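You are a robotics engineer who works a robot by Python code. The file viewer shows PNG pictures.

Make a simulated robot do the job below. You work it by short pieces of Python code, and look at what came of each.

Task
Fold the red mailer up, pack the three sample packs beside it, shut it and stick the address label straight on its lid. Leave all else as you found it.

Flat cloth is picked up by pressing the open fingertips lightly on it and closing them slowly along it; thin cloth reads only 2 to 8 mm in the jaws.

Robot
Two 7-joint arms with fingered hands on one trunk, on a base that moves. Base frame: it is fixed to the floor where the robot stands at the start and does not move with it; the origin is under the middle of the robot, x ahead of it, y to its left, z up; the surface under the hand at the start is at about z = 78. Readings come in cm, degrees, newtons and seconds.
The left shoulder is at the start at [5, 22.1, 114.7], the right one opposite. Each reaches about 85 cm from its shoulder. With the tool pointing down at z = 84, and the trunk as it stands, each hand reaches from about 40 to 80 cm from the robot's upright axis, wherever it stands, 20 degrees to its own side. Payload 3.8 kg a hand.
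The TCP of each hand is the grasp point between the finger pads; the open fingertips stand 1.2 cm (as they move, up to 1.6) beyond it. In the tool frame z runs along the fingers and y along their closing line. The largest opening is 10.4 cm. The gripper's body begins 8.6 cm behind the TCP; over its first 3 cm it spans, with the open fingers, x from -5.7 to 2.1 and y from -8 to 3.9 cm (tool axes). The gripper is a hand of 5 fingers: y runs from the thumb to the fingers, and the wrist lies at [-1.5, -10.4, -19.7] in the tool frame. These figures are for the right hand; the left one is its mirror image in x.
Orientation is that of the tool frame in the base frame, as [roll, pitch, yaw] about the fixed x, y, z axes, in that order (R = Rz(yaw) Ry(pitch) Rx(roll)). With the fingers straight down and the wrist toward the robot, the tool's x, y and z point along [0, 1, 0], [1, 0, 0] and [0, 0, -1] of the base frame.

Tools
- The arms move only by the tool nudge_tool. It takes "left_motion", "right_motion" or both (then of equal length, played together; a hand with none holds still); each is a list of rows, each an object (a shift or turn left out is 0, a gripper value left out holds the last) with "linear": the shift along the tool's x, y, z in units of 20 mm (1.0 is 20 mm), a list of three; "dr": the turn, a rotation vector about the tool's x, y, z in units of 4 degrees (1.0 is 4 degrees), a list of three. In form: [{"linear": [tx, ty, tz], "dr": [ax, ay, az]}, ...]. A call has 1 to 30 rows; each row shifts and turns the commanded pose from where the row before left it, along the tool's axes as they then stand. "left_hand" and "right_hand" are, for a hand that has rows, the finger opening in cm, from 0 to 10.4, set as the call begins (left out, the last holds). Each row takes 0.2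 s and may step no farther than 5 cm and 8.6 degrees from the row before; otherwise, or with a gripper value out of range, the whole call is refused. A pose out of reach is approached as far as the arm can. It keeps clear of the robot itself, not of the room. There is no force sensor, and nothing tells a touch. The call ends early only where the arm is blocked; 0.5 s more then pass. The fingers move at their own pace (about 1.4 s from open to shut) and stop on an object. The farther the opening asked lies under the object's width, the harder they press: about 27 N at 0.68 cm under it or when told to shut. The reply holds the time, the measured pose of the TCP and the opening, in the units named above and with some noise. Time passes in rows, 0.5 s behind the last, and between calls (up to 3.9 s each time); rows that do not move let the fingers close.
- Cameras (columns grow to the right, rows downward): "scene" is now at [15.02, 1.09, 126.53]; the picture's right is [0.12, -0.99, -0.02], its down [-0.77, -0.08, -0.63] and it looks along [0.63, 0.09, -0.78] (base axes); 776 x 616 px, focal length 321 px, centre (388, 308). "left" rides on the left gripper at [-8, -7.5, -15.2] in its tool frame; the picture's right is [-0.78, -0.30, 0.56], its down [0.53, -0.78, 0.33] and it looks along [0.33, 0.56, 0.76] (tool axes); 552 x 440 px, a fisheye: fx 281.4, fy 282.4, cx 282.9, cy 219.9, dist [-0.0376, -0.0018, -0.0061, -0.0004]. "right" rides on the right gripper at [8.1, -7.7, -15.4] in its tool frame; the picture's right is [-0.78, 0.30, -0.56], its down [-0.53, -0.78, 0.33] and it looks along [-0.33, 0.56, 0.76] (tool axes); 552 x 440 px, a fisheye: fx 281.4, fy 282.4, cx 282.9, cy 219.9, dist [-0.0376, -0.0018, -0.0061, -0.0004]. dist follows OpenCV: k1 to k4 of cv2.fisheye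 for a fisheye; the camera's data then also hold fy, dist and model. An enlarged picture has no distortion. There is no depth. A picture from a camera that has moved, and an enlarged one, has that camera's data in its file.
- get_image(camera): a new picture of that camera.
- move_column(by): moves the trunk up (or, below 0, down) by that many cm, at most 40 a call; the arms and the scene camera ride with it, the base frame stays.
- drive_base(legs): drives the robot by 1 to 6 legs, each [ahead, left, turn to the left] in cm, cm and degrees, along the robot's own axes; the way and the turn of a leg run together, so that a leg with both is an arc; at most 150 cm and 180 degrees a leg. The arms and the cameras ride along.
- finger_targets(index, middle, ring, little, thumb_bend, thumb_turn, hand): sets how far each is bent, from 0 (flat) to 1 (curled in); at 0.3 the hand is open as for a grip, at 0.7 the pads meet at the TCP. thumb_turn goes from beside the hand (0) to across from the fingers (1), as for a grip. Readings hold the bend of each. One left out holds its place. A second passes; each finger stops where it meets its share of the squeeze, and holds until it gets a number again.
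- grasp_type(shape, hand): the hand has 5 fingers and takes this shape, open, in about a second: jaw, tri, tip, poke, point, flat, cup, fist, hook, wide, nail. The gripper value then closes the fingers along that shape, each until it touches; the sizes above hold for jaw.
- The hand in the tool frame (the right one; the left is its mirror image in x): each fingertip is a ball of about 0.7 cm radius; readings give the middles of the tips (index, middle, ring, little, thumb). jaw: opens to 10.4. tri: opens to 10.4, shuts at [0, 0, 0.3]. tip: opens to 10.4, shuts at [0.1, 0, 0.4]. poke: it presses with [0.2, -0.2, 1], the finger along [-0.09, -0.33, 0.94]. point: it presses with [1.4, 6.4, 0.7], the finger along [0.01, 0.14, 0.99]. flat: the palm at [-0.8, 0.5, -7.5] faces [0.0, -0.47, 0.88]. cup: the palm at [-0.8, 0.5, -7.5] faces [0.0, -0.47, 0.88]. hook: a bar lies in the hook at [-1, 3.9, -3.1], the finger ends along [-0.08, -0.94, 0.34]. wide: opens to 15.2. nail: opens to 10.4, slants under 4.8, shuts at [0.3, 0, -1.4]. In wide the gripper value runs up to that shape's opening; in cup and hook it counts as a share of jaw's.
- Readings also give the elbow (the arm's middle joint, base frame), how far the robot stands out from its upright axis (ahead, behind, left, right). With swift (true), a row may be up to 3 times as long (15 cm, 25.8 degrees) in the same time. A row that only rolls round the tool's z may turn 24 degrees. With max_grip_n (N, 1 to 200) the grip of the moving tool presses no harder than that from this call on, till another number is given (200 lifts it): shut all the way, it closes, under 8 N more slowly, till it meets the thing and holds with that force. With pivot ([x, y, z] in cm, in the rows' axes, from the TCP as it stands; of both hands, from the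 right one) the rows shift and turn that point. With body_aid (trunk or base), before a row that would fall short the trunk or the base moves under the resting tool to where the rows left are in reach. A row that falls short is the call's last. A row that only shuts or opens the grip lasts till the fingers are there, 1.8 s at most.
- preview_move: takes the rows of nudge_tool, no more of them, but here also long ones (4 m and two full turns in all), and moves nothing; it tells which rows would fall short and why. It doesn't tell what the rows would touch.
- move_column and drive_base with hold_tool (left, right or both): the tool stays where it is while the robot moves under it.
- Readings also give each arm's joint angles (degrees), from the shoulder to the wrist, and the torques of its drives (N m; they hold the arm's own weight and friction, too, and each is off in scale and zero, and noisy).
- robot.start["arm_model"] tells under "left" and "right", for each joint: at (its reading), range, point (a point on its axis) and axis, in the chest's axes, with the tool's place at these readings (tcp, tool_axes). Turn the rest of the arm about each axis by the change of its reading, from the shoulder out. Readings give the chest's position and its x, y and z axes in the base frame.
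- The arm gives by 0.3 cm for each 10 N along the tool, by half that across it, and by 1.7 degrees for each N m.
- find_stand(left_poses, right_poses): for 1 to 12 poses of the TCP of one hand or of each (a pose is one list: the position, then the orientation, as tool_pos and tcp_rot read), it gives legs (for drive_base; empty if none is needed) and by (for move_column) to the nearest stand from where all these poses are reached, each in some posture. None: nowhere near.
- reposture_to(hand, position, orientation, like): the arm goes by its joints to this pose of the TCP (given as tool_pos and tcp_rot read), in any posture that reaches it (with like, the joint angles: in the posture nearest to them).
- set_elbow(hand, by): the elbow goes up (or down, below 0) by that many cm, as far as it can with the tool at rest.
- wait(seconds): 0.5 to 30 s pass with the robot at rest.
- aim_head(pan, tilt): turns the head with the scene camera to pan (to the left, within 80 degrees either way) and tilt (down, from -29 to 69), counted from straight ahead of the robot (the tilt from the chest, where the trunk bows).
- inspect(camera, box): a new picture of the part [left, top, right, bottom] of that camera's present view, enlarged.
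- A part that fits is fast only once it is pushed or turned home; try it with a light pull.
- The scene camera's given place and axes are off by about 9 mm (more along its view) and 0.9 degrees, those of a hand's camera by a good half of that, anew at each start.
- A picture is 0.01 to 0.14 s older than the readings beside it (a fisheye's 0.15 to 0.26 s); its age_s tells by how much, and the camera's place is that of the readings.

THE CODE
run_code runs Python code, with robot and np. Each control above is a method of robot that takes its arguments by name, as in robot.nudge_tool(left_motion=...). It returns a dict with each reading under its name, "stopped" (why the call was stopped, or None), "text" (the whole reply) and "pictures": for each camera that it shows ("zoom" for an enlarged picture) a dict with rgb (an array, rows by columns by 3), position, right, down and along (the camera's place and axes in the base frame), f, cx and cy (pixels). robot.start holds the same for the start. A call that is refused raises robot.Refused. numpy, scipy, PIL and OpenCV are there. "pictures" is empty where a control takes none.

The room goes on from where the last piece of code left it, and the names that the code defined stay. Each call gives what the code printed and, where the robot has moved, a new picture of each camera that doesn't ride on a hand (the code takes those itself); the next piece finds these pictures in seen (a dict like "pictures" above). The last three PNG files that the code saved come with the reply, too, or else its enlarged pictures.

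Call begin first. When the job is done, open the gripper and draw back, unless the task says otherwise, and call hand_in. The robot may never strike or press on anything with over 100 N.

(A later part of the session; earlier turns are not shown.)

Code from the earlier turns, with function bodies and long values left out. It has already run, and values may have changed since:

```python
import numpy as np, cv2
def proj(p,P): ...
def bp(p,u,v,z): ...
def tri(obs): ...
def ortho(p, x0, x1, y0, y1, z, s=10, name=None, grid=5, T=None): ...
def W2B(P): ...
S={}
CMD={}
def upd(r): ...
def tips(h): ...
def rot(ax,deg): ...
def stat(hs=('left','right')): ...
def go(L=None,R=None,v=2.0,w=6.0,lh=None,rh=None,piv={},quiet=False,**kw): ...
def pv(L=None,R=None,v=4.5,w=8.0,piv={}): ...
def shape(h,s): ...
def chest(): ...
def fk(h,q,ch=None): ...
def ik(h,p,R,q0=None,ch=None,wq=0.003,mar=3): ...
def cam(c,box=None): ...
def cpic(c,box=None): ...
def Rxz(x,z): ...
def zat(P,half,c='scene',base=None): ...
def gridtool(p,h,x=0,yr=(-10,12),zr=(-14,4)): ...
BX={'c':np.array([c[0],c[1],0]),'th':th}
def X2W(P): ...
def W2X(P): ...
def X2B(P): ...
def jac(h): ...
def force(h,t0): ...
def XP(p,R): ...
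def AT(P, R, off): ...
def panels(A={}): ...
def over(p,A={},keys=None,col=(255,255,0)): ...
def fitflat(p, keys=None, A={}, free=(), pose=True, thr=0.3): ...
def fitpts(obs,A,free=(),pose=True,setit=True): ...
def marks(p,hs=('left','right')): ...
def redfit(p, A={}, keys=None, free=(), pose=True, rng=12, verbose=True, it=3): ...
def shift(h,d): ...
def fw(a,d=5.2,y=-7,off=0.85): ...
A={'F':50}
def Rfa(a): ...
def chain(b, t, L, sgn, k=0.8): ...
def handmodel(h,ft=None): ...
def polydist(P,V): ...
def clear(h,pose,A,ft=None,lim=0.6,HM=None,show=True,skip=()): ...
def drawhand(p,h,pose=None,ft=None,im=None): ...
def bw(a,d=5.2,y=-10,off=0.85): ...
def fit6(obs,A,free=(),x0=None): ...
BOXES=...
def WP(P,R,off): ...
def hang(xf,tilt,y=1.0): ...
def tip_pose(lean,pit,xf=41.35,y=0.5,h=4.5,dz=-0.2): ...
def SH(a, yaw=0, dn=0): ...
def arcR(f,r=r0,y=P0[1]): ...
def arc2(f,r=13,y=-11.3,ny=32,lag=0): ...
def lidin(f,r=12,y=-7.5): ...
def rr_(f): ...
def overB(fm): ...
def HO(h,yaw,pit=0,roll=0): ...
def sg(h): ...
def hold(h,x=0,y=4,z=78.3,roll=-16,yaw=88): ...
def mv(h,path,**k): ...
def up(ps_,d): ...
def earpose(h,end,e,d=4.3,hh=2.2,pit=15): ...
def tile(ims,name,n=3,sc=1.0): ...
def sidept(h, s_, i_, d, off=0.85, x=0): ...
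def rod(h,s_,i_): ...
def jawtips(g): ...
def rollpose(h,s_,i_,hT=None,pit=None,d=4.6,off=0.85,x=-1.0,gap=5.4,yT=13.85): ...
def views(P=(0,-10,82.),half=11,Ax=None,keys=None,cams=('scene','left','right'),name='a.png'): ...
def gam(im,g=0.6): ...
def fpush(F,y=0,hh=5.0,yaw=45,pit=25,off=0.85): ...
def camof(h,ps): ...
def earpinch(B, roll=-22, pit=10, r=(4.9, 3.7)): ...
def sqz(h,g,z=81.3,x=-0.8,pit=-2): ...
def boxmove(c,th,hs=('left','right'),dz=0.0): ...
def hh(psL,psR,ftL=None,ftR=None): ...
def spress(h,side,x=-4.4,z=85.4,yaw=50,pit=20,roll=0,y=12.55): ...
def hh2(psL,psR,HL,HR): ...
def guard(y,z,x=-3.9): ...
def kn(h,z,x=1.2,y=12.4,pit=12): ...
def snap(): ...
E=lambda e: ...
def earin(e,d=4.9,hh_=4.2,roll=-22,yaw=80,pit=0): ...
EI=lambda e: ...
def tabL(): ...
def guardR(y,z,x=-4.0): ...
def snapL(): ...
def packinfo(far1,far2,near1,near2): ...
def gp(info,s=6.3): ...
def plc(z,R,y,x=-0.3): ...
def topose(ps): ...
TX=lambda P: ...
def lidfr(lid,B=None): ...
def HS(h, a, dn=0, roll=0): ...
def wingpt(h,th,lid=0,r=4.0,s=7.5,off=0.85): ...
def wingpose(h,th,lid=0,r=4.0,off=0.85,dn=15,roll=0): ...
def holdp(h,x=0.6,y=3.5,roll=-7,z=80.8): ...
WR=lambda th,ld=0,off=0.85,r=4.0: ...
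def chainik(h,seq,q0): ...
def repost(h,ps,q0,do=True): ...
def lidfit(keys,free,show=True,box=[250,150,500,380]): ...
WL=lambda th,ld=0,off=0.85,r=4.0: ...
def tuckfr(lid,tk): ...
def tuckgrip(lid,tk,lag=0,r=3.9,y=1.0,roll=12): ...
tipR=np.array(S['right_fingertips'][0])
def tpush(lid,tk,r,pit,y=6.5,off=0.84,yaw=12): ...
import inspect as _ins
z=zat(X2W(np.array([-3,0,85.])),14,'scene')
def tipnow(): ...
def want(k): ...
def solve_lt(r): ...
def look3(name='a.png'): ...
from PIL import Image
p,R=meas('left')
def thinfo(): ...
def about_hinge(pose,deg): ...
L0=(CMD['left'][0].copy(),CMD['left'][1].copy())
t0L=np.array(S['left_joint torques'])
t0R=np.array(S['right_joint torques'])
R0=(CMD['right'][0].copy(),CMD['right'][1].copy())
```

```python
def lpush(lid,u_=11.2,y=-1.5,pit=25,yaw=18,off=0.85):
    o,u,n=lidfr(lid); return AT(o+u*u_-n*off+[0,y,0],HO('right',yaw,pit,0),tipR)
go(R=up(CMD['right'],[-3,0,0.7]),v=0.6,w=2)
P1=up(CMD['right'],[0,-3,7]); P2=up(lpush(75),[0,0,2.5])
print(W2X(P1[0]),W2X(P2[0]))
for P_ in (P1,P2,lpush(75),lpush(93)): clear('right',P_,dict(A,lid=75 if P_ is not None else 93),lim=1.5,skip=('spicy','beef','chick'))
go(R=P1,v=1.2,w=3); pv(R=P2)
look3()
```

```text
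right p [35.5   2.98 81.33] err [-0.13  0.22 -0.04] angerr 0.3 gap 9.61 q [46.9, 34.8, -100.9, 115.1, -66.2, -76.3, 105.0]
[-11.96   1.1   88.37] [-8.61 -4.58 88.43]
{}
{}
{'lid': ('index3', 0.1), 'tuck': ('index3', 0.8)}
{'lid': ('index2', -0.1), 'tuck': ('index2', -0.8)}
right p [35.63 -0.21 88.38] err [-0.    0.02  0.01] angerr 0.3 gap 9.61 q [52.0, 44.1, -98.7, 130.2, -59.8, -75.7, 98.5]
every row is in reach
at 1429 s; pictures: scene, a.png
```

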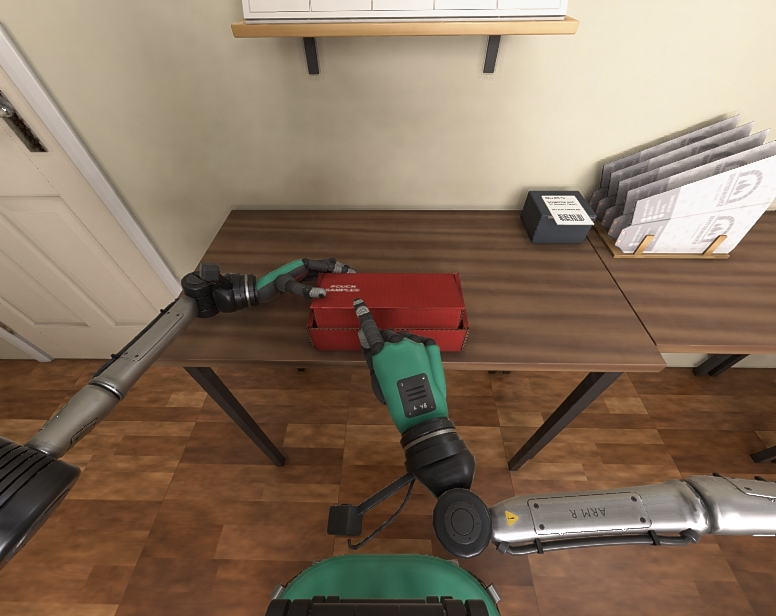

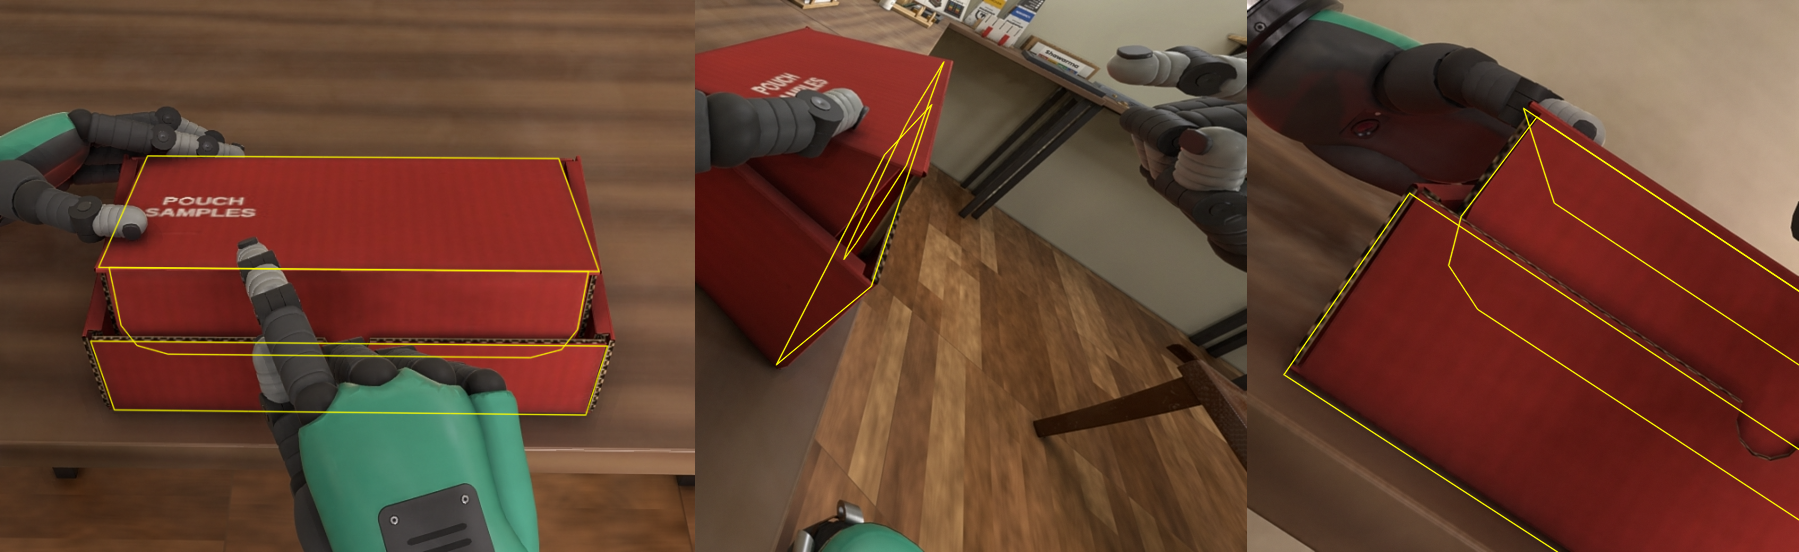

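```python
go(R=P2,v=1.2,w=4)
t0R=np.array(S['right_joint torques'])
go(R=lpush(76),v=0.6,w=3); print(force('right',t0R))
go(R=lpush(86),v=0.4,w=3); print(force('right',t0R),tipnow())
A['lid']=85; A['tuck']=94
look3()
```

```text
right p [38.7  -5.96 88.37] err [-0.19  0.01 -0.06] angerr 0.3 gap 9.61 q [67.7, 55.5, -85.2, 138.3, 2.9, -67.6, 78.2]
right p [38.59 -5.92 85.75] err [-0.23  0.05  0.  ] angerr 0.3 gap 0.02 q [64.2, 54.8, -86.8, 136.0, -2.5, -65.8, 79.9]
[1.11 0.53 0.34]
right p [38.02 -5.88 83.84] err [-0.26  0.08 -0.03] angerr 0.2 gap 9.62 q [62.5, 54.6, -89.2, 134.5, -7.0, -64.6, 82.3]
[4.06 2.16 0.6 ] [-4.5  -1.63 86.67]
at 1434 s; pictures: scene, a.png
```

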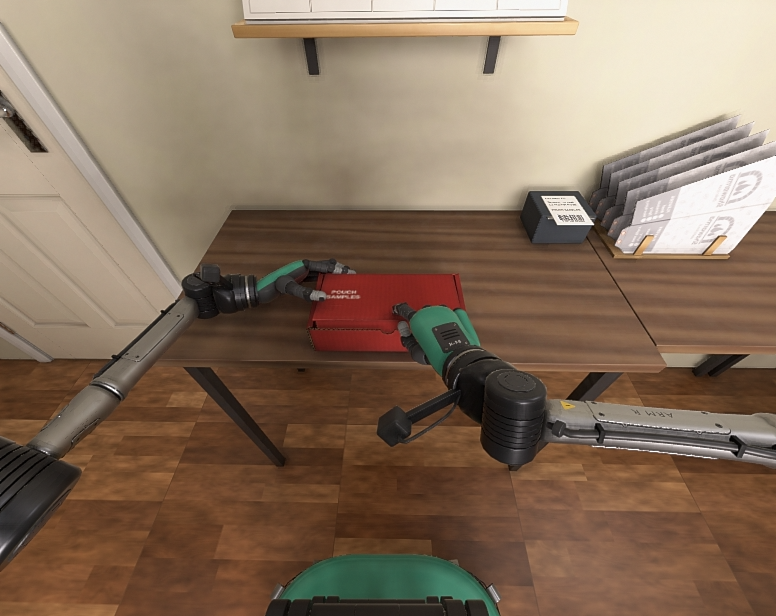

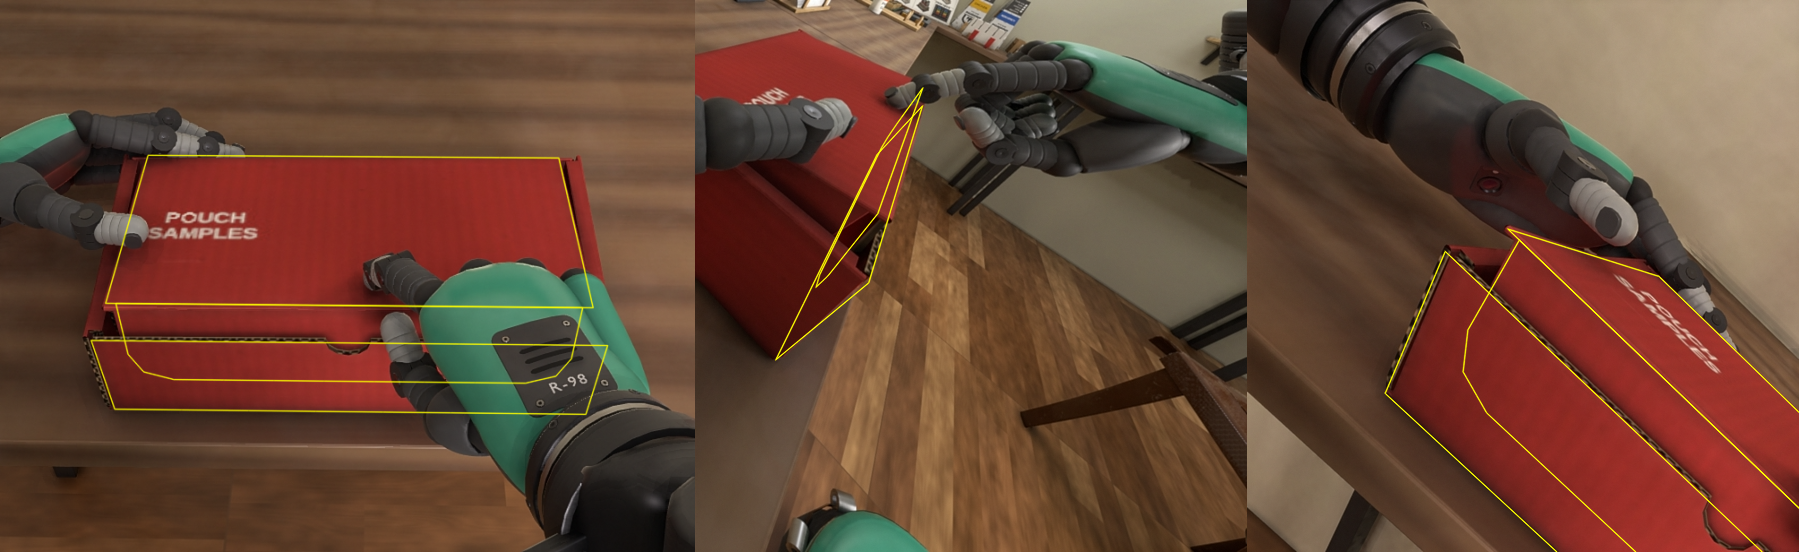

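```python
go(R=lpush(91),v=0.3,w=3); print(force('right',t0R),tipnow())
go(R=lpush(94),v=0.2,w=3); print(force('right',t0R),tipnow())
A['lid']=92.8; A['tuck']=89
look3()
```

```text
right p [38.08 -5.86 83.09] err [-0.04  0.1   0.19] angerr 0.2 gap 0.03 q [61.3, 54.5, -89.7, 133.7, -8.8, -64.0, 83.0]
[ 5.83  3.22 -1.06] [-4.46 -1.41 85.68]
right p [37.96 -6.   82.45] err [-0.12 -0.04  0.14] angerr 0.2 gap 0.03 q [60.5, 54.2, -89.9, 133.1, -9.9, -63.8, 83.4]
[4.11 2.34 0.42] [-4.57 -1.57 85.07]
at 1436 s; pictures: scene, a.png
```

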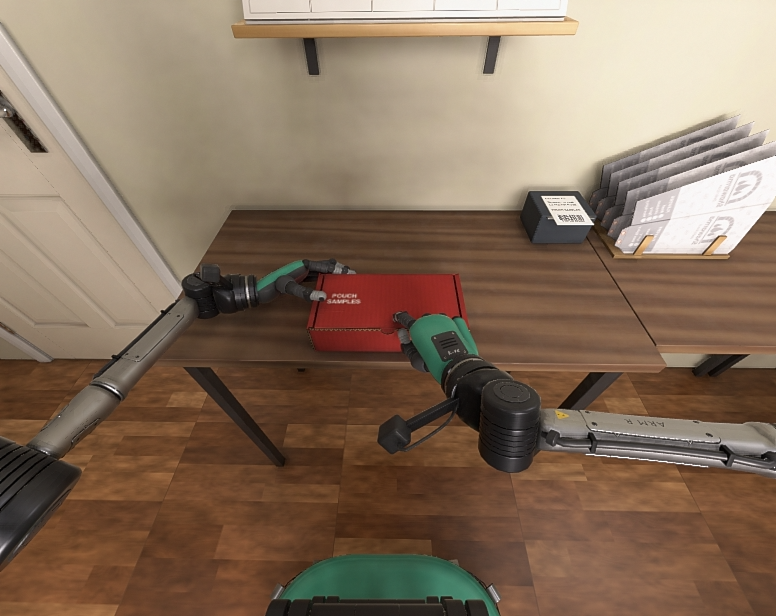

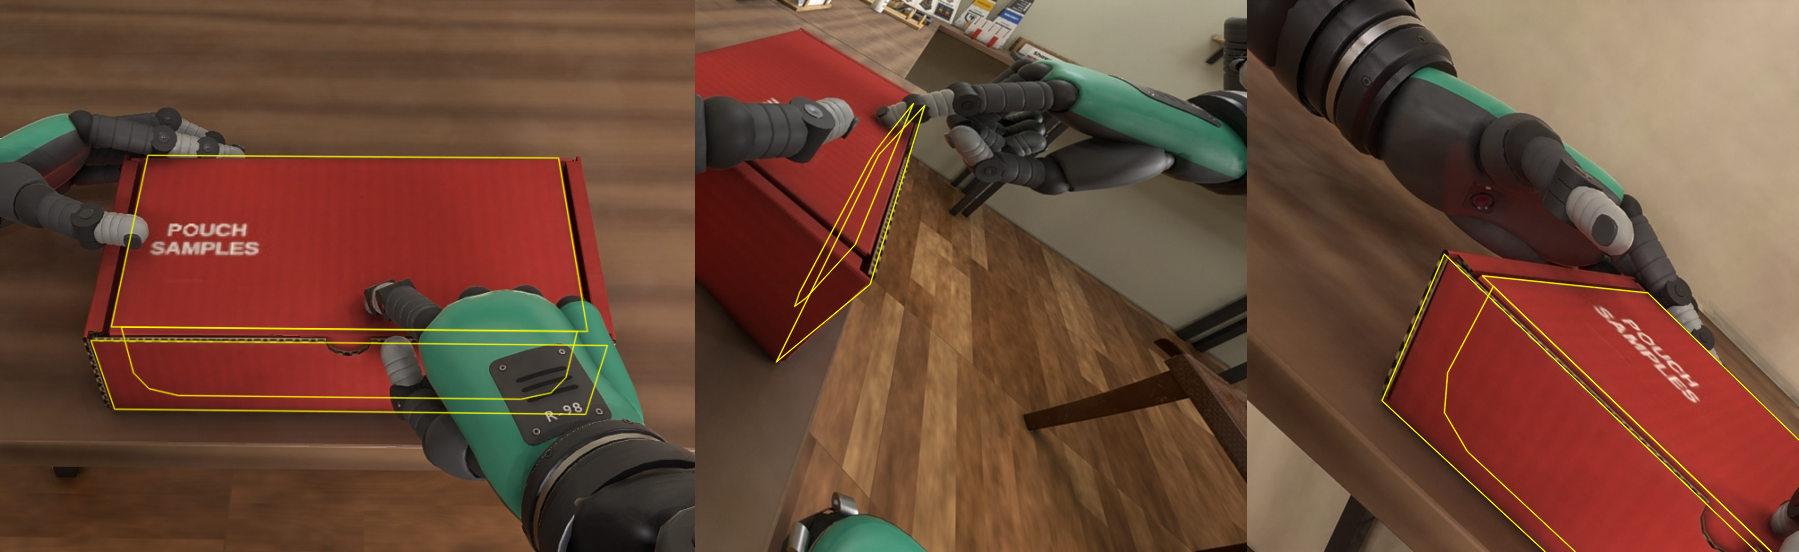

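```python
go(R=lpush(95.5),v=0.2,w=3); print(force('right',t0R),tipnow())
go(R=up(lpush(92),[0,0,3]),v=0.4,w=3); upd(robot.wait(seconds=3)); print(force('right',t0R),tipnow())
look3()
```

```text
right p [38.04 -5.88 82.07] err [-0.03  0.07  0.05] angerr 0.2 gap 9.6 q [60.1, 54.1, -90.1, 132.7, -10.5, -63.6, 83.7]
[3.77 1.19 0.56] [-4.63 -1.5  84.82]
right p [38.03 -5.99 85.65] err [-0.08 -0.03 -0.05] angerr 0.2 gap 9.6 q [64.6, 55.4, -88.5, 136.8, -3.7, -66.1, 81.1]
[ 2.79  1.74 -1.83] [-4.52 -1.49 88.17]
at 1442 s; pictures: scene, a.png
```

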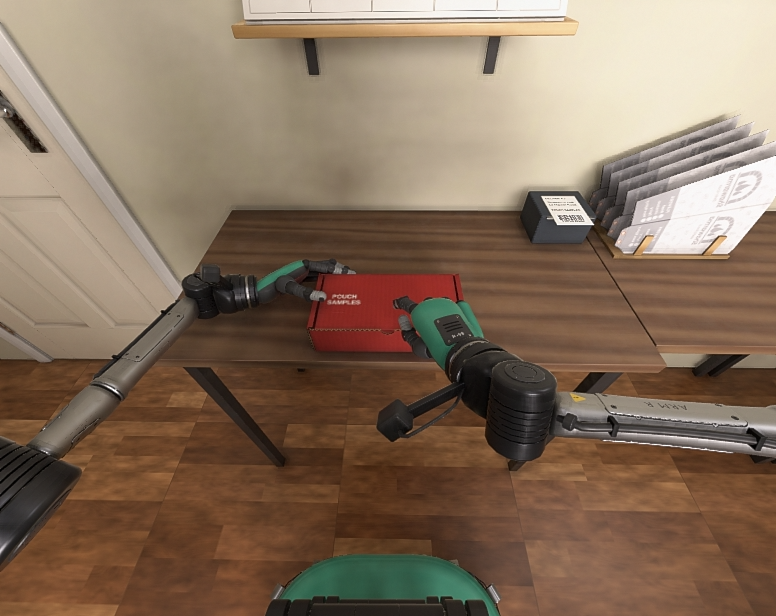

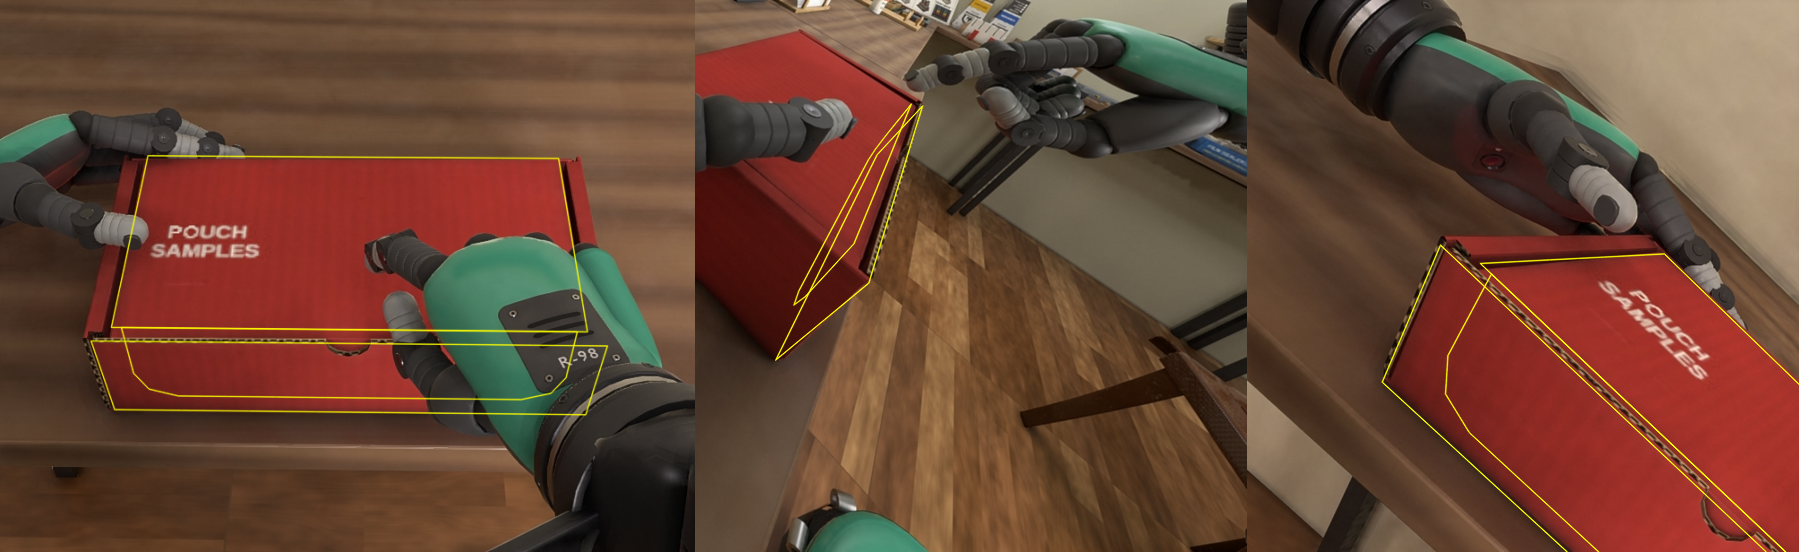

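```python
Lc=(CMD['left'][0].copy(),CMD['left'][1].copy())
go(L=up(Lc,[1,0,0.3]),v=0.6,w=2); go(L=up(Lc,[1.3,4,1]),v=0.8,w=2); go(L=up(Lc,[1.0,13,6]),v=1.5,w=2)
go(R=up(CMD['right'],[0,-14,8]),v=1.5,w=3)
A['lid']=94
z=zat(X2W(np.array([0,0,83.])),13,'scene')
redfit(z,A,['F','sL','sR','B'],rng=10)
Image.fromarray(over(z,A,['lid','F','sL','sR'])).save('a.png')
Image.fromarray(z['rgb']).save('b.png')
upd(robot.aim_head(pan=0,tilt=0))
p=cpic('scene'); Image.fromarray(p['rgb']).save('c.png')
```

```text
left p [51.18  8.01 81.91] err [-0.14 -0.1   0.03] angerr 0.1 gap 9.74 q [44.3, 25.9, -31.9, 56.7, 121.4, -63.0, -32.4]
left p [51.66 12.2  82.6 ] err [0.04 0.09 0.02] angerr 0.1 gap 9.73 q [45.6, 28.1, -29.7, 53.3, 122.3, -68.0, -33.5]
left p [51.24 21.17 87.76] err [-0.07  0.07  0.18] angerr 0.2 gap 9.72 q [48.5, 36.9, -26.9, 52.4, 125.9, -76.9, -30.8]
Traceback (most recent call last):
  File "code246", line 3, in <module>
    go(R=up(CMD['right'],[0,-14,8]),v=1.5,w=3)
    ~~^^^^^^^^^^^^^^^^^^^^^^^^^^^^^^^^^^^^^^^^
RuntimeError: preview: right hand would fall short: row 3, 4 (row 3: joint 4 at its end (1 is at the shoulder); short by 3.9 cm and 0.0 degrees; the last pose is in reach with the trunk moved by 5.0 cm; with body_aid the robot looks for a place from which the rows are in reach)
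right fingertips at the last pose, as now bent (base frame): [[40.3, 11.0, 96.4], [31.6, 8.7, 98.6], [31.1, 7.2, 99.1], [30.9, 6.0, 99.4], [36.3, 11.4, 97.5]]
at 1446 s; pictures: scene
```

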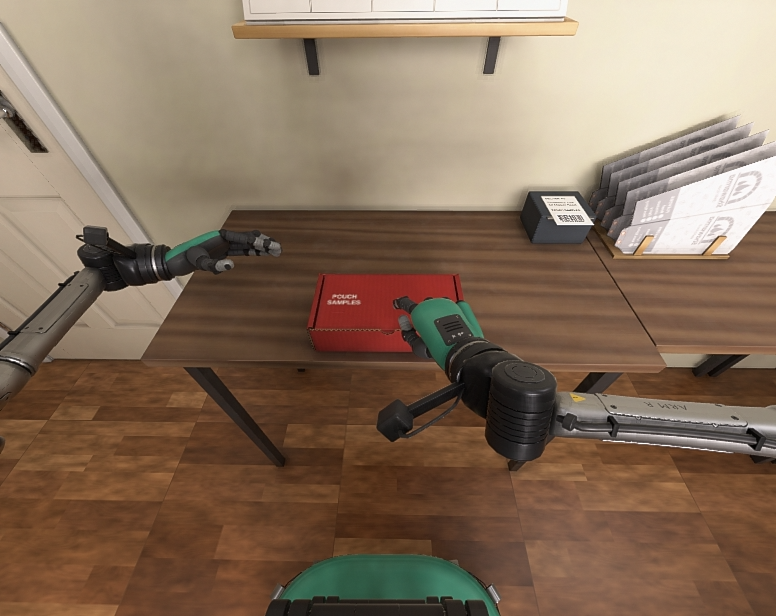

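```python
go(R=up(CMD['right'],[3,-1,4]),v=1.5,w=3)
go(R=up(CMD['right'],[9,-20,3]),v=2,w=3)
A['lid']=94
z=zat(X2W(np.array([0,0,83.])),13,'scene')
redfit(z,A,['F','sL','sR','B'],rng=10)
Image.fromarray(over(z,A,['lid','F','sL','sR'])).save('a.png')
upd(robot.aim_head(pan=0,tilt=0))
p=cpic('scene'); Image.fromarray(p['rgb']).save('c.png')
```

```text
right p [41.16 -6.92 89.65] err [ 0.05  0.04 -0.05] angerr 0.4 gap 9.6 q [70.0, 56.7, -83.3, 135.6, 7.6, -64.0, 76.1]
right p [ 50.06 -26.98  92.89] err [-0.05 -0.02  0.19] angerr 0.4 gap 9.6 q [75.9, 81.0, -78.3, 117.5, 41.9, -27.1, 45.8]
n 161 med 1.77 c [47.55 -1.59  0.  ] th -0.6 {}
at 1452 s; pictures: scene, a.png, c.png
```

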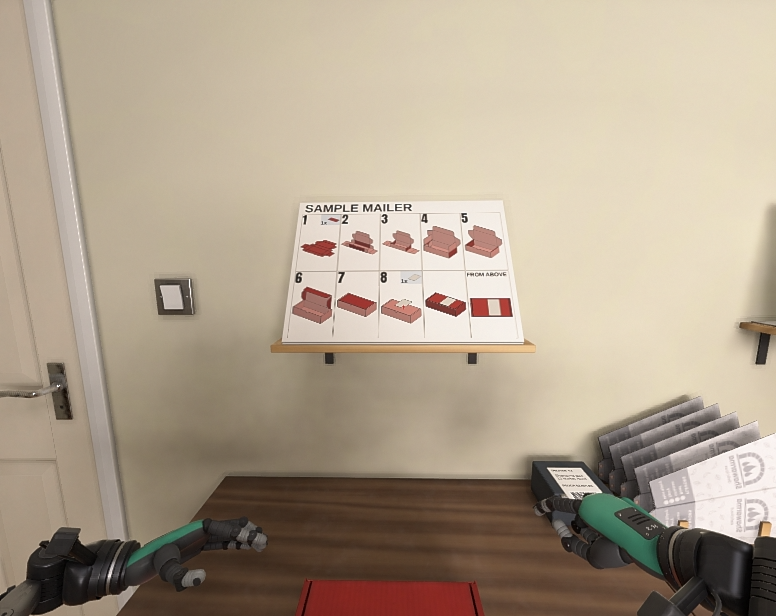

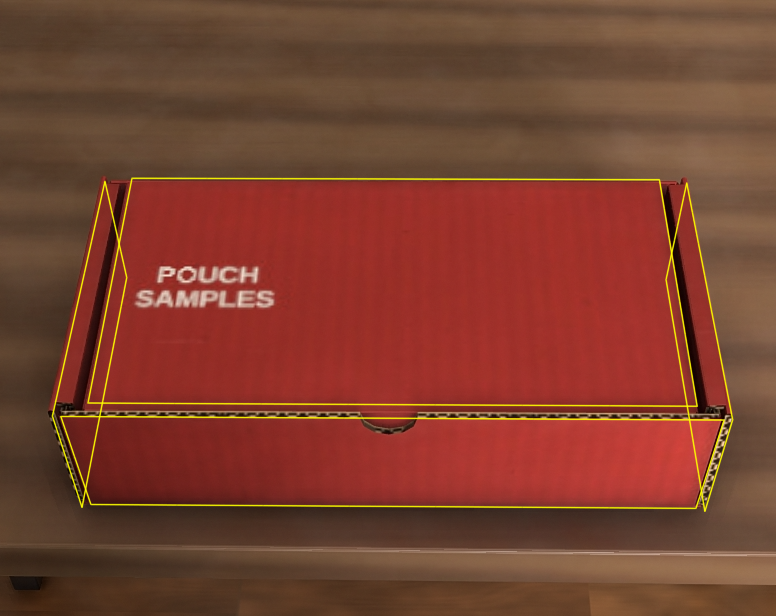

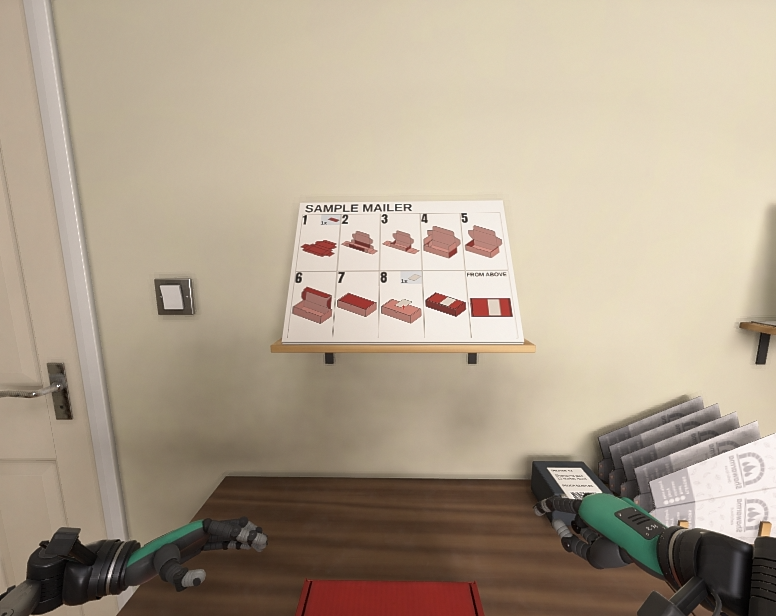

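```python
z=cpic('scene',[375,262,525,345]); Image.fromarray(z['rgb']).save('a.png')
upd(robot.aim_head(pan=-30,tilt=28))
z=zat(np.array([73,-41,85.]),9,'scene'); Image.fromarray(z['rgb']).save('b.png')
z=cpic('right'); Image.fromarray(z['rgb']).save('c.png')
print(W2B(np.array([0,0,0.])),W2B(np.array([1,0,0.])))
```

```text
[ 4.31 40.06  0.  ] [ 5.26 39.76  0.  ]
at 1453 s; pictures: scene, a.png, b.png, c.png
```

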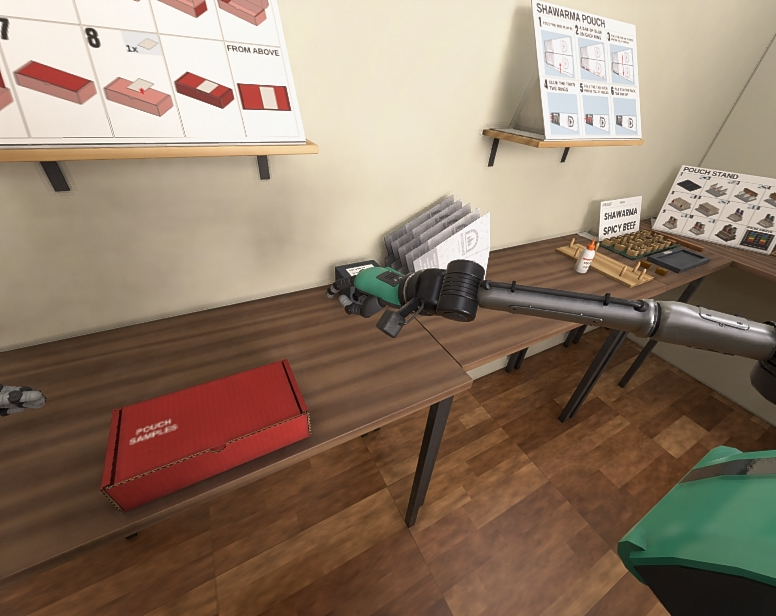

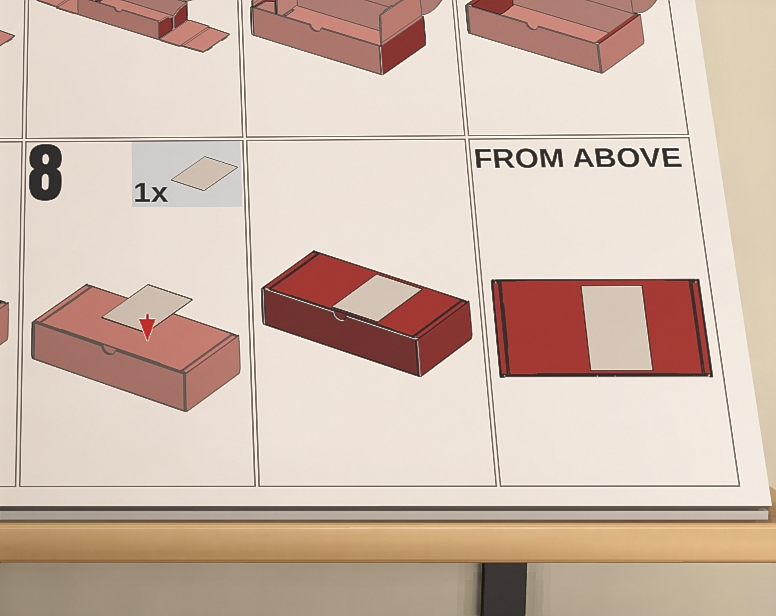

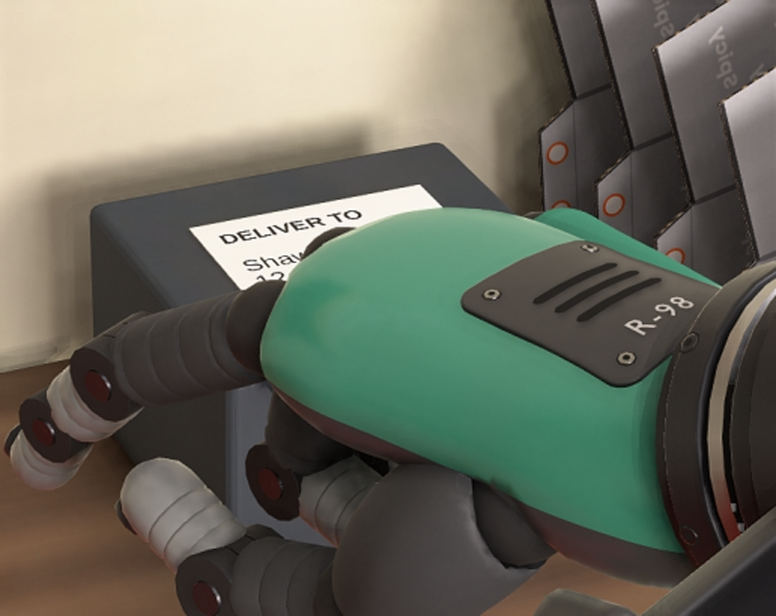

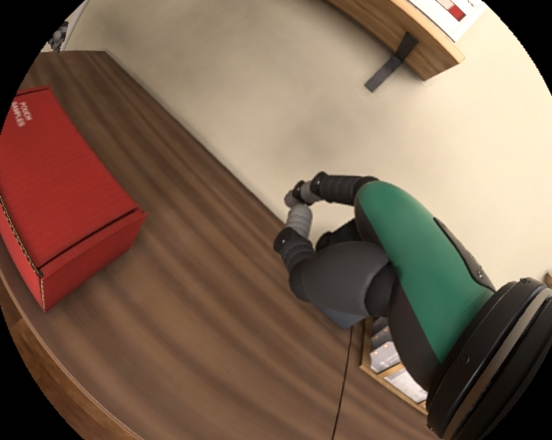

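```python
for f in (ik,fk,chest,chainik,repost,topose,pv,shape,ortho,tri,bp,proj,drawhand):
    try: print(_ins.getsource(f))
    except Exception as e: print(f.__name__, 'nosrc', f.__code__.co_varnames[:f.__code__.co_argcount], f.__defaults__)
print(robot.start['arm_model']['right'] if False else [j['range'] for j in robot.start['arm_model']['right']['joints']] if 'joints' in robot.start['arm_model']['right'] else robot.start['arm_model']['right'].keys())
upd(robot.aim_head(pan=-18,tilt=0))
p=cpic('scene'); z=cpic('scene',[350,278,420,334]); Image.fromarray(z['rgb']).save('a.png')
```

```text
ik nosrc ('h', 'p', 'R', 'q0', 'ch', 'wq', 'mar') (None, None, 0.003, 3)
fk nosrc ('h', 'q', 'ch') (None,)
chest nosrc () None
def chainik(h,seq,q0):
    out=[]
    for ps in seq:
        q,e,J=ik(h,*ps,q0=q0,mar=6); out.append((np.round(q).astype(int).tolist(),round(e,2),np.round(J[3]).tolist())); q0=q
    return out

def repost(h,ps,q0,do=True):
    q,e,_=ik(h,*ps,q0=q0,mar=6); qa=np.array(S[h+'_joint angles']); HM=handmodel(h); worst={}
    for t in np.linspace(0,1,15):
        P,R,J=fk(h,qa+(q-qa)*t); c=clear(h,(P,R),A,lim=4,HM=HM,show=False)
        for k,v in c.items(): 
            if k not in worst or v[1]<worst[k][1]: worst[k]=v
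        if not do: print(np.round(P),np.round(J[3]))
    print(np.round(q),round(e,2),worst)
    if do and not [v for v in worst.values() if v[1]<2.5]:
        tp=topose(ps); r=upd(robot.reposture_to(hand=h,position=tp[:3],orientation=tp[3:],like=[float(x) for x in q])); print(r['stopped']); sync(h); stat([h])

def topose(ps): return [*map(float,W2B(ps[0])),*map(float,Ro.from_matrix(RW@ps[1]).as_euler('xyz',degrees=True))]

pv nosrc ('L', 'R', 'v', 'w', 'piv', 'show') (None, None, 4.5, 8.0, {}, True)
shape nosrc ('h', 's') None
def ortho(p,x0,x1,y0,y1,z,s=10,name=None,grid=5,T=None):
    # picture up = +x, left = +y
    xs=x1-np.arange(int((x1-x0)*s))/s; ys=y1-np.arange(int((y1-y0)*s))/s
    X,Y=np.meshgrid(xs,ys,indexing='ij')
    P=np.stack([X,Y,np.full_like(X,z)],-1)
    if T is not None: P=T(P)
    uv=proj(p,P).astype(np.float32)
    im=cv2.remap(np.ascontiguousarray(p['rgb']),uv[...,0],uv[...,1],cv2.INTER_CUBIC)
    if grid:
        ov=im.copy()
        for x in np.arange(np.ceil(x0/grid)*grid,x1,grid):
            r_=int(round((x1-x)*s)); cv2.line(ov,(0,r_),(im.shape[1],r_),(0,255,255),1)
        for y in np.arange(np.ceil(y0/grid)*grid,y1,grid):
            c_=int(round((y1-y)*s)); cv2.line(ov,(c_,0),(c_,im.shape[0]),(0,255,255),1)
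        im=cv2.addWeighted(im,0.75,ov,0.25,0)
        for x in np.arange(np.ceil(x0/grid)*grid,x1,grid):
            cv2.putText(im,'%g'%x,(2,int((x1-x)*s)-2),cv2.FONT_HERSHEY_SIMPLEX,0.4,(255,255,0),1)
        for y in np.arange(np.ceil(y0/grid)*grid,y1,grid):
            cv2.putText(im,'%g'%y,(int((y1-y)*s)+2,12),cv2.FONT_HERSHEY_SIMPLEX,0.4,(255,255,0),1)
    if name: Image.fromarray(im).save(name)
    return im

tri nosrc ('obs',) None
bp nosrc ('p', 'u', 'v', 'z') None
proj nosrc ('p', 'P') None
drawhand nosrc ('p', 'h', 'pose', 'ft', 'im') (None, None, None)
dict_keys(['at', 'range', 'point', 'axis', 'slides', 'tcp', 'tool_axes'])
at 1455 s; pictures: scene, a.png
```

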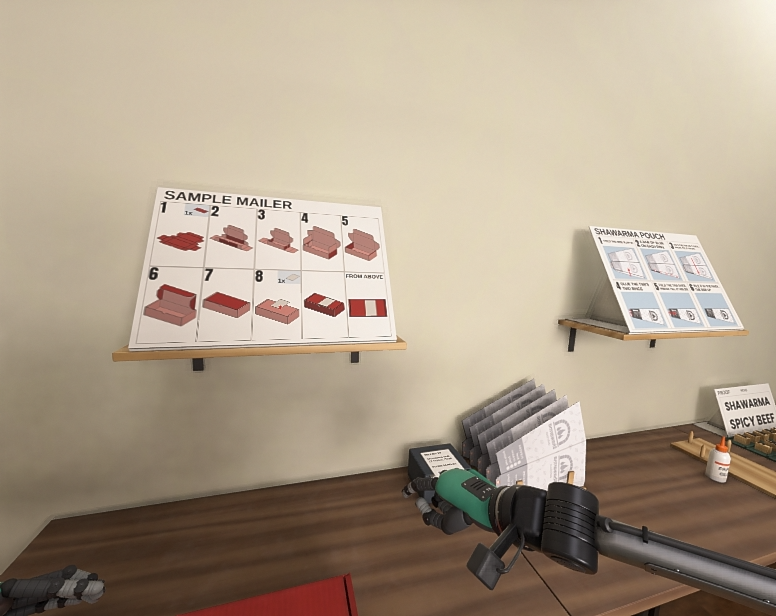

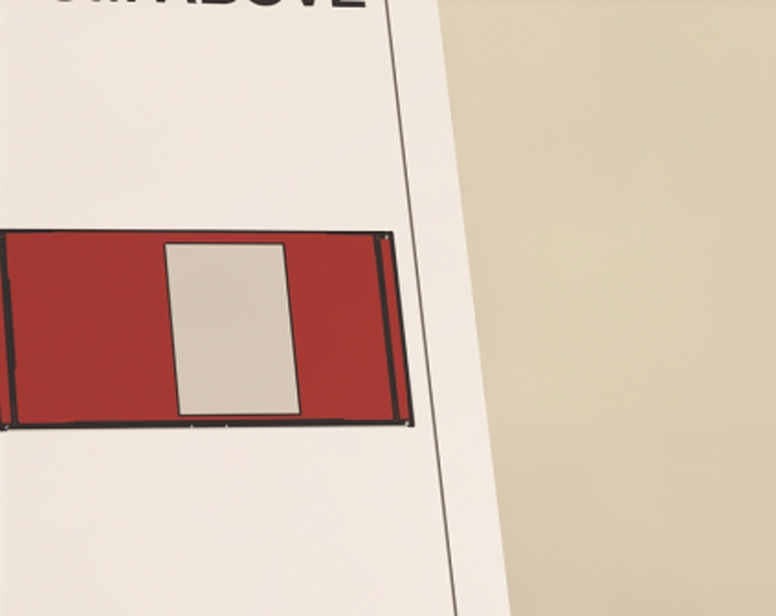

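```python
upd(robot.aim_head(pan=-15,tilt=32))
print(robot.start['arm_model']['right']['range'])
def PU(yaw,dn=0,roll=0): # palm up: thumb on top, tool z ahead, tilted down by dn
    return rot('z',yaw)@rot('y',dn)@np.array([[0,0,1],[-1,0,0],[0,-1,0.]])@rot('z',roll)
def PD(yaw,dn=0): # palm down
    return rot('z',yaw)@rot('y',dn)@np.array([[0,0,1],[1,0,0],[0,1,0.]])
print(np.linalg.det(PU(0)),np.linalg.det(PD(0)), np.round(PD(18,32)-HO('right',18,58,0),2).max())
Pl=np.array([68.4,-41.1,85.7]); Pb=X2W(np.array([-4.4,-2,86.]))
rng_=np.random.default_rng(0)
RG=np.array(robot.start['arm_model']['right']['range'],float)
def iks(h,p,R,n=12):
    out=[]
    for i in range(n):
        q0=RG[:,0]+(RG[:,1]-RG[:,0])*rng_.uniform(.15,.85,7)
        q,e,J=ik(h,p,R,q0=q0,mar=6)
        if e<0.05: out.append((np.round(q).astype(int).tolist(),np.round(J[3]).tolist()))
    return out
for yaw in (-20,0,20):
    for nm,P_ in (('disp',Pl),('box',Pb)):
        o=iks('right',P_,PU(yaw),8); print(yaw,nm,o[:4])
```

```text
[[-66.0, 170.0], [-23.0, 147.0], [-147.0, 147.0], [2.0, 144.0], [-164.0, 164.0], [-115.0, 115.0], [-172.0, 172.0]]
1.0 1.0 0.0
-20 disp [([89, 44, -105, 64, -146, 37, 79], [21.0, -41.0, 109.0]), ([63, 42, -58, 64, -158, 45, 56], [19.0, -40.0, 101.0]), ([45, 10, 5, 64, -6, -50, -166], [18.0, -27.0, 92.0]), ([63, 42, -59, 64, -158, 45, 57], [19.0, -40.0, 101.0])]
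-20 box [([42, 13, -69, 108, -17, -104, -99], [16.0, -26.0, 90.0]), ([3, -17, -38, 108, 123, 76, 47], [-1.0, -12.0, 86.0]), ([83, 15, -105, 108, -158, 103, 117], [26.0, -27.0, 105.0]), ([103, 6, -123, 108, -139, 92, 134], [28.0, -23.0, 114.0])]
0 disp [([54, -5, 43, 64, 2, -55, 135], [21.0, -22.0, 95.0]), ([55, 45, -45, 64, 48, -34, -166], [16.0, -41.0, 100.0]), ([91, 51, -110, 64, -121, 16, 45], [19.0, -43.0, 110.0]), ([53, 43, -40, 64, -133, 36, 11], [16.0, -41.0, 99.0])]
0 box [([26, 20, -56, 120, -19, -84, -122], [9.0, -30.0, 87.0]), ([101, 21, -123, 120, -158, 82, 120], [27.0, -30.0, 113.0]), ([101, 21, -123, 120, -158, 82, 120], [27.0, -30.0, 113.0]), ([101, 21, -123, 120, -158, 82, 120], [27.0, -30.0, 113.0])]
20 disp [([51, 26, 3, 49, 54, -55, 130], [18.0, -35.0, 96.0]), ([58, 8, 41, 49, 21, -66, 115], [22.0, -28.0, 97.0]), ([66, 48, -59, 49, 104, -33, 136], [17.0, -42.0, 103.0]), ([68, 1, 65, 49, 0, -68, 103], [24.0, -25.0, 100.0])]
20 box [([-9, -17, -19, 126, -9, -61, 164], [-7.0, -13.0, 87.0]), ([117, 23, -141, 126, 10, -59, -55], [26.0, -32.0, 120.0]), ([54, 44, -79, 126, 4, -66, -111], [15.0, -41.0, 98.0])]
at 1456 s; pictures: scene
```

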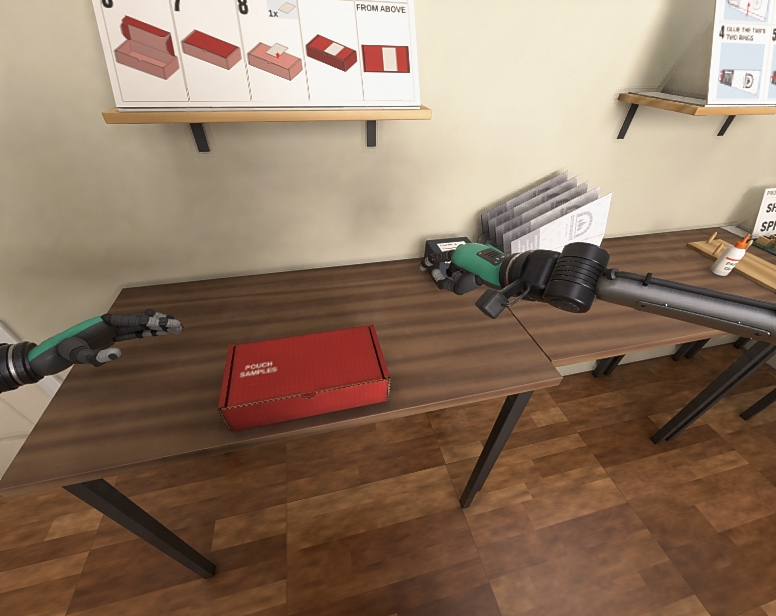

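```python
print(BOXES)
for k_ in ('spicy','beef','chick'):
    if isinstance(BOXES,dict): BOXES.pop(k_,None)
for yaw in (0,10):
    seq=[(np.array([55,-38,95.]),PU(yaw)),(np.array([62,-41,85.7]),PU(yaw)),(Pl,PU(yaw)),(Pl+[-8,0,5],PU(yaw)),(np.array([50,-22,93.]),PU(yaw)),(Pb+[0,0,5],PU(yaw,5)),(Pb,PU(yaw,10)),(Pb+[-5,0,0],PU(yaw,10))]
    for r_ in chainik('right',seq,np.array([80,55,-90,90,45,-25,-135.])): print(r_)
    print()
repost('right',(np.array([55,-38,97.]),PU(0)),np.array([80,55,-90,90,45,-25,-135.]),do=False)
```

```text
{'disp': ([71.4, -47.6, 77], [85, -35.2, 85.8]), 'label': ([67.3, -45, 85.3], [80, -36.9, 86.2]), 'spicy': ([45, -44, 77], [67, -33, 79.2]), 'beef': ([42, 29, 77], [63, 39, 79.2]), 'chick': ([64, 29.5, 77], [86, 39.5, 79.2]), 'wall': ([85.5, -100, 0], [99, 100, 200])}
([83, 80, -87, 111, 42, -38, -126], np.float64(0.0), [6.0, -50.0, 112.0])
([77, 65, -90, 84, 40, -24, -127], np.float64(0.0), [13.0, -47.0, 108.0])
([81, 52, -92, 64, 58, -20, -144], np.float64(0.0), [18.0, -43.0, 107.0])
([81, 71, -89, 93, 45, -29, -132], np.float64(0.0), [10.0, -49.0, 110.0])
([78, 66, -87, 127, 21, -63, -102], np.float64(0.0), [12.0, -48.0, 109.0])
([76, 31, -89, 124, 19, -93, -90], np.float64(0.0), [23.0, -35.0, 103.0])
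([72, 31, -91, 120, 20, -88, -90], np.float64(0.0), [22.0, -35.0, 102.0])
([70, 31, -94, 128, 17, -95, -85], np.float64(0.0), [22.0, -35.0, 101.0])

([84, 83, -88, 107, 59, -29, -149], np.float64(0.0), [5.0, -51.0, 112.0])
([79, 66, -92, 80, 72, -16, -164], np.float64(0.0), [12.0, -48.0, 109.0])
([96, 51, -120, 63, 90, -7, -166], np.float64(1.28), [19.0, -43.0, 111.0])
([104, 71, -117, 89, 73, -16, -157], np.float64(0.0), [11.0, -49.0, 113.0])
([96, 71, -106, 127, 25, -47, -105], np.float64(0.01), [11.0, -49.0, 112.0])
([91, 37, -103, 128, 25, -78, -87], np.float64(0.0), [23.0, -38.0, 109.0])
([87, 36, -105, 123, 25, -75, -88], np.float64(0.0), [23.0, -37.0, 108.0])
([85, 36, -107, 132, 22, -82, -83], np.float64(0.0), [23.0, -37.0, 107.0])

[ 50. -27.  93.] [  6. -51. 111.]
[ 50. -28.  92.] [  6. -51. 111.]
[ 51. -30.  92.] [  6. -51. 111.]
[ 51. -31.  92.] [  6. -51. 112.]
[ 51. -33.  92.] [  6. -51. 112.]
[ 52. -34.  93.] [  6. -51. 112.]
[ 52. -35.  93.] [  6. -51. 112.]
[ 52. -36.  94.] [  6. -51. 112.]
[ 53. -37.  94.] [  6. -51. 112.]
[ 53. -37.  95.] [  6. -51. 112.]
[ 54. -38.  95.] [  6. -51. 112.]
[ 54. -38.  96.] [  6. -51. 112.]
[ 54. -38.  96.] [  6. -51. 112.]
[ 55. -38.  97.] [  6. -51. 112.]
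[ 55. -38.  97.] [  6. -51. 112.]
[  85.   81.  -86.  112.   46.  -40. -129.] 0.0 {}
at 1456 s; pictures: none, as the robot has not moved
```

```python
repost('right',(np.array([54,-39,97.]),PU(0)),np.array([80,70,-90,100,45,-30,-130.]),do=True)
shape('right','jaw'); upd(robot.wait(seconds=1.0))
go(R=(np.array([60,-41,87.]),PU(0)),v=1.5,w=4,rh=4.0,max_grip_n=10)
upd(robot.wait(seconds=0.6)); stat(['right']); print(S['right_fingertips'])
Image.fromarray(cpic('right')['rgb']).save('a.png')
z=zat(np.array([71,-41,85.5]),7,'right'); Image.fromarray(z['rgb']).save('b.png')
z=zat(np.array([71,-41,85.5]),7,'scene'); Image.fromarray(z['rgb']).save('c.png')
```

```text
[  85.   84.  -86.  113.   46.  -39. -130.] 0.0 {}
None
right p [ 53.94 -39.12  96.86] err [0. 0. 0.] angerr 0.0 gap 9.6 q [84.5, 83.8, -85.4, 113.2, 46.1, -39.2, -129.8]
right p [ 60.09 -40.68  87.01] err [0.09 0.32 0.01] angerr 0.2 gap 3.96 q [76.1, 69.4, -87.9, 91.1, 38.2, -26.7, -125.8]
right p [ 60.05 -40.77  87.26] err [0.05 0.23 0.26] angerr 0.1 gap 3.97 q [76.1, 69.5, -87.9, 91.1, 38.3, -26.8, -125.9]
[[0.59, 2.73, 0.38], [-1.11, 2.76, 0.4], [-2.74, 2.86, 0.15], [-4.28, 2.95, -1.16], [0.02, -2.81, 0.28]]
at 1464 s; pictures: scene, a.png, b.png, c.png
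```

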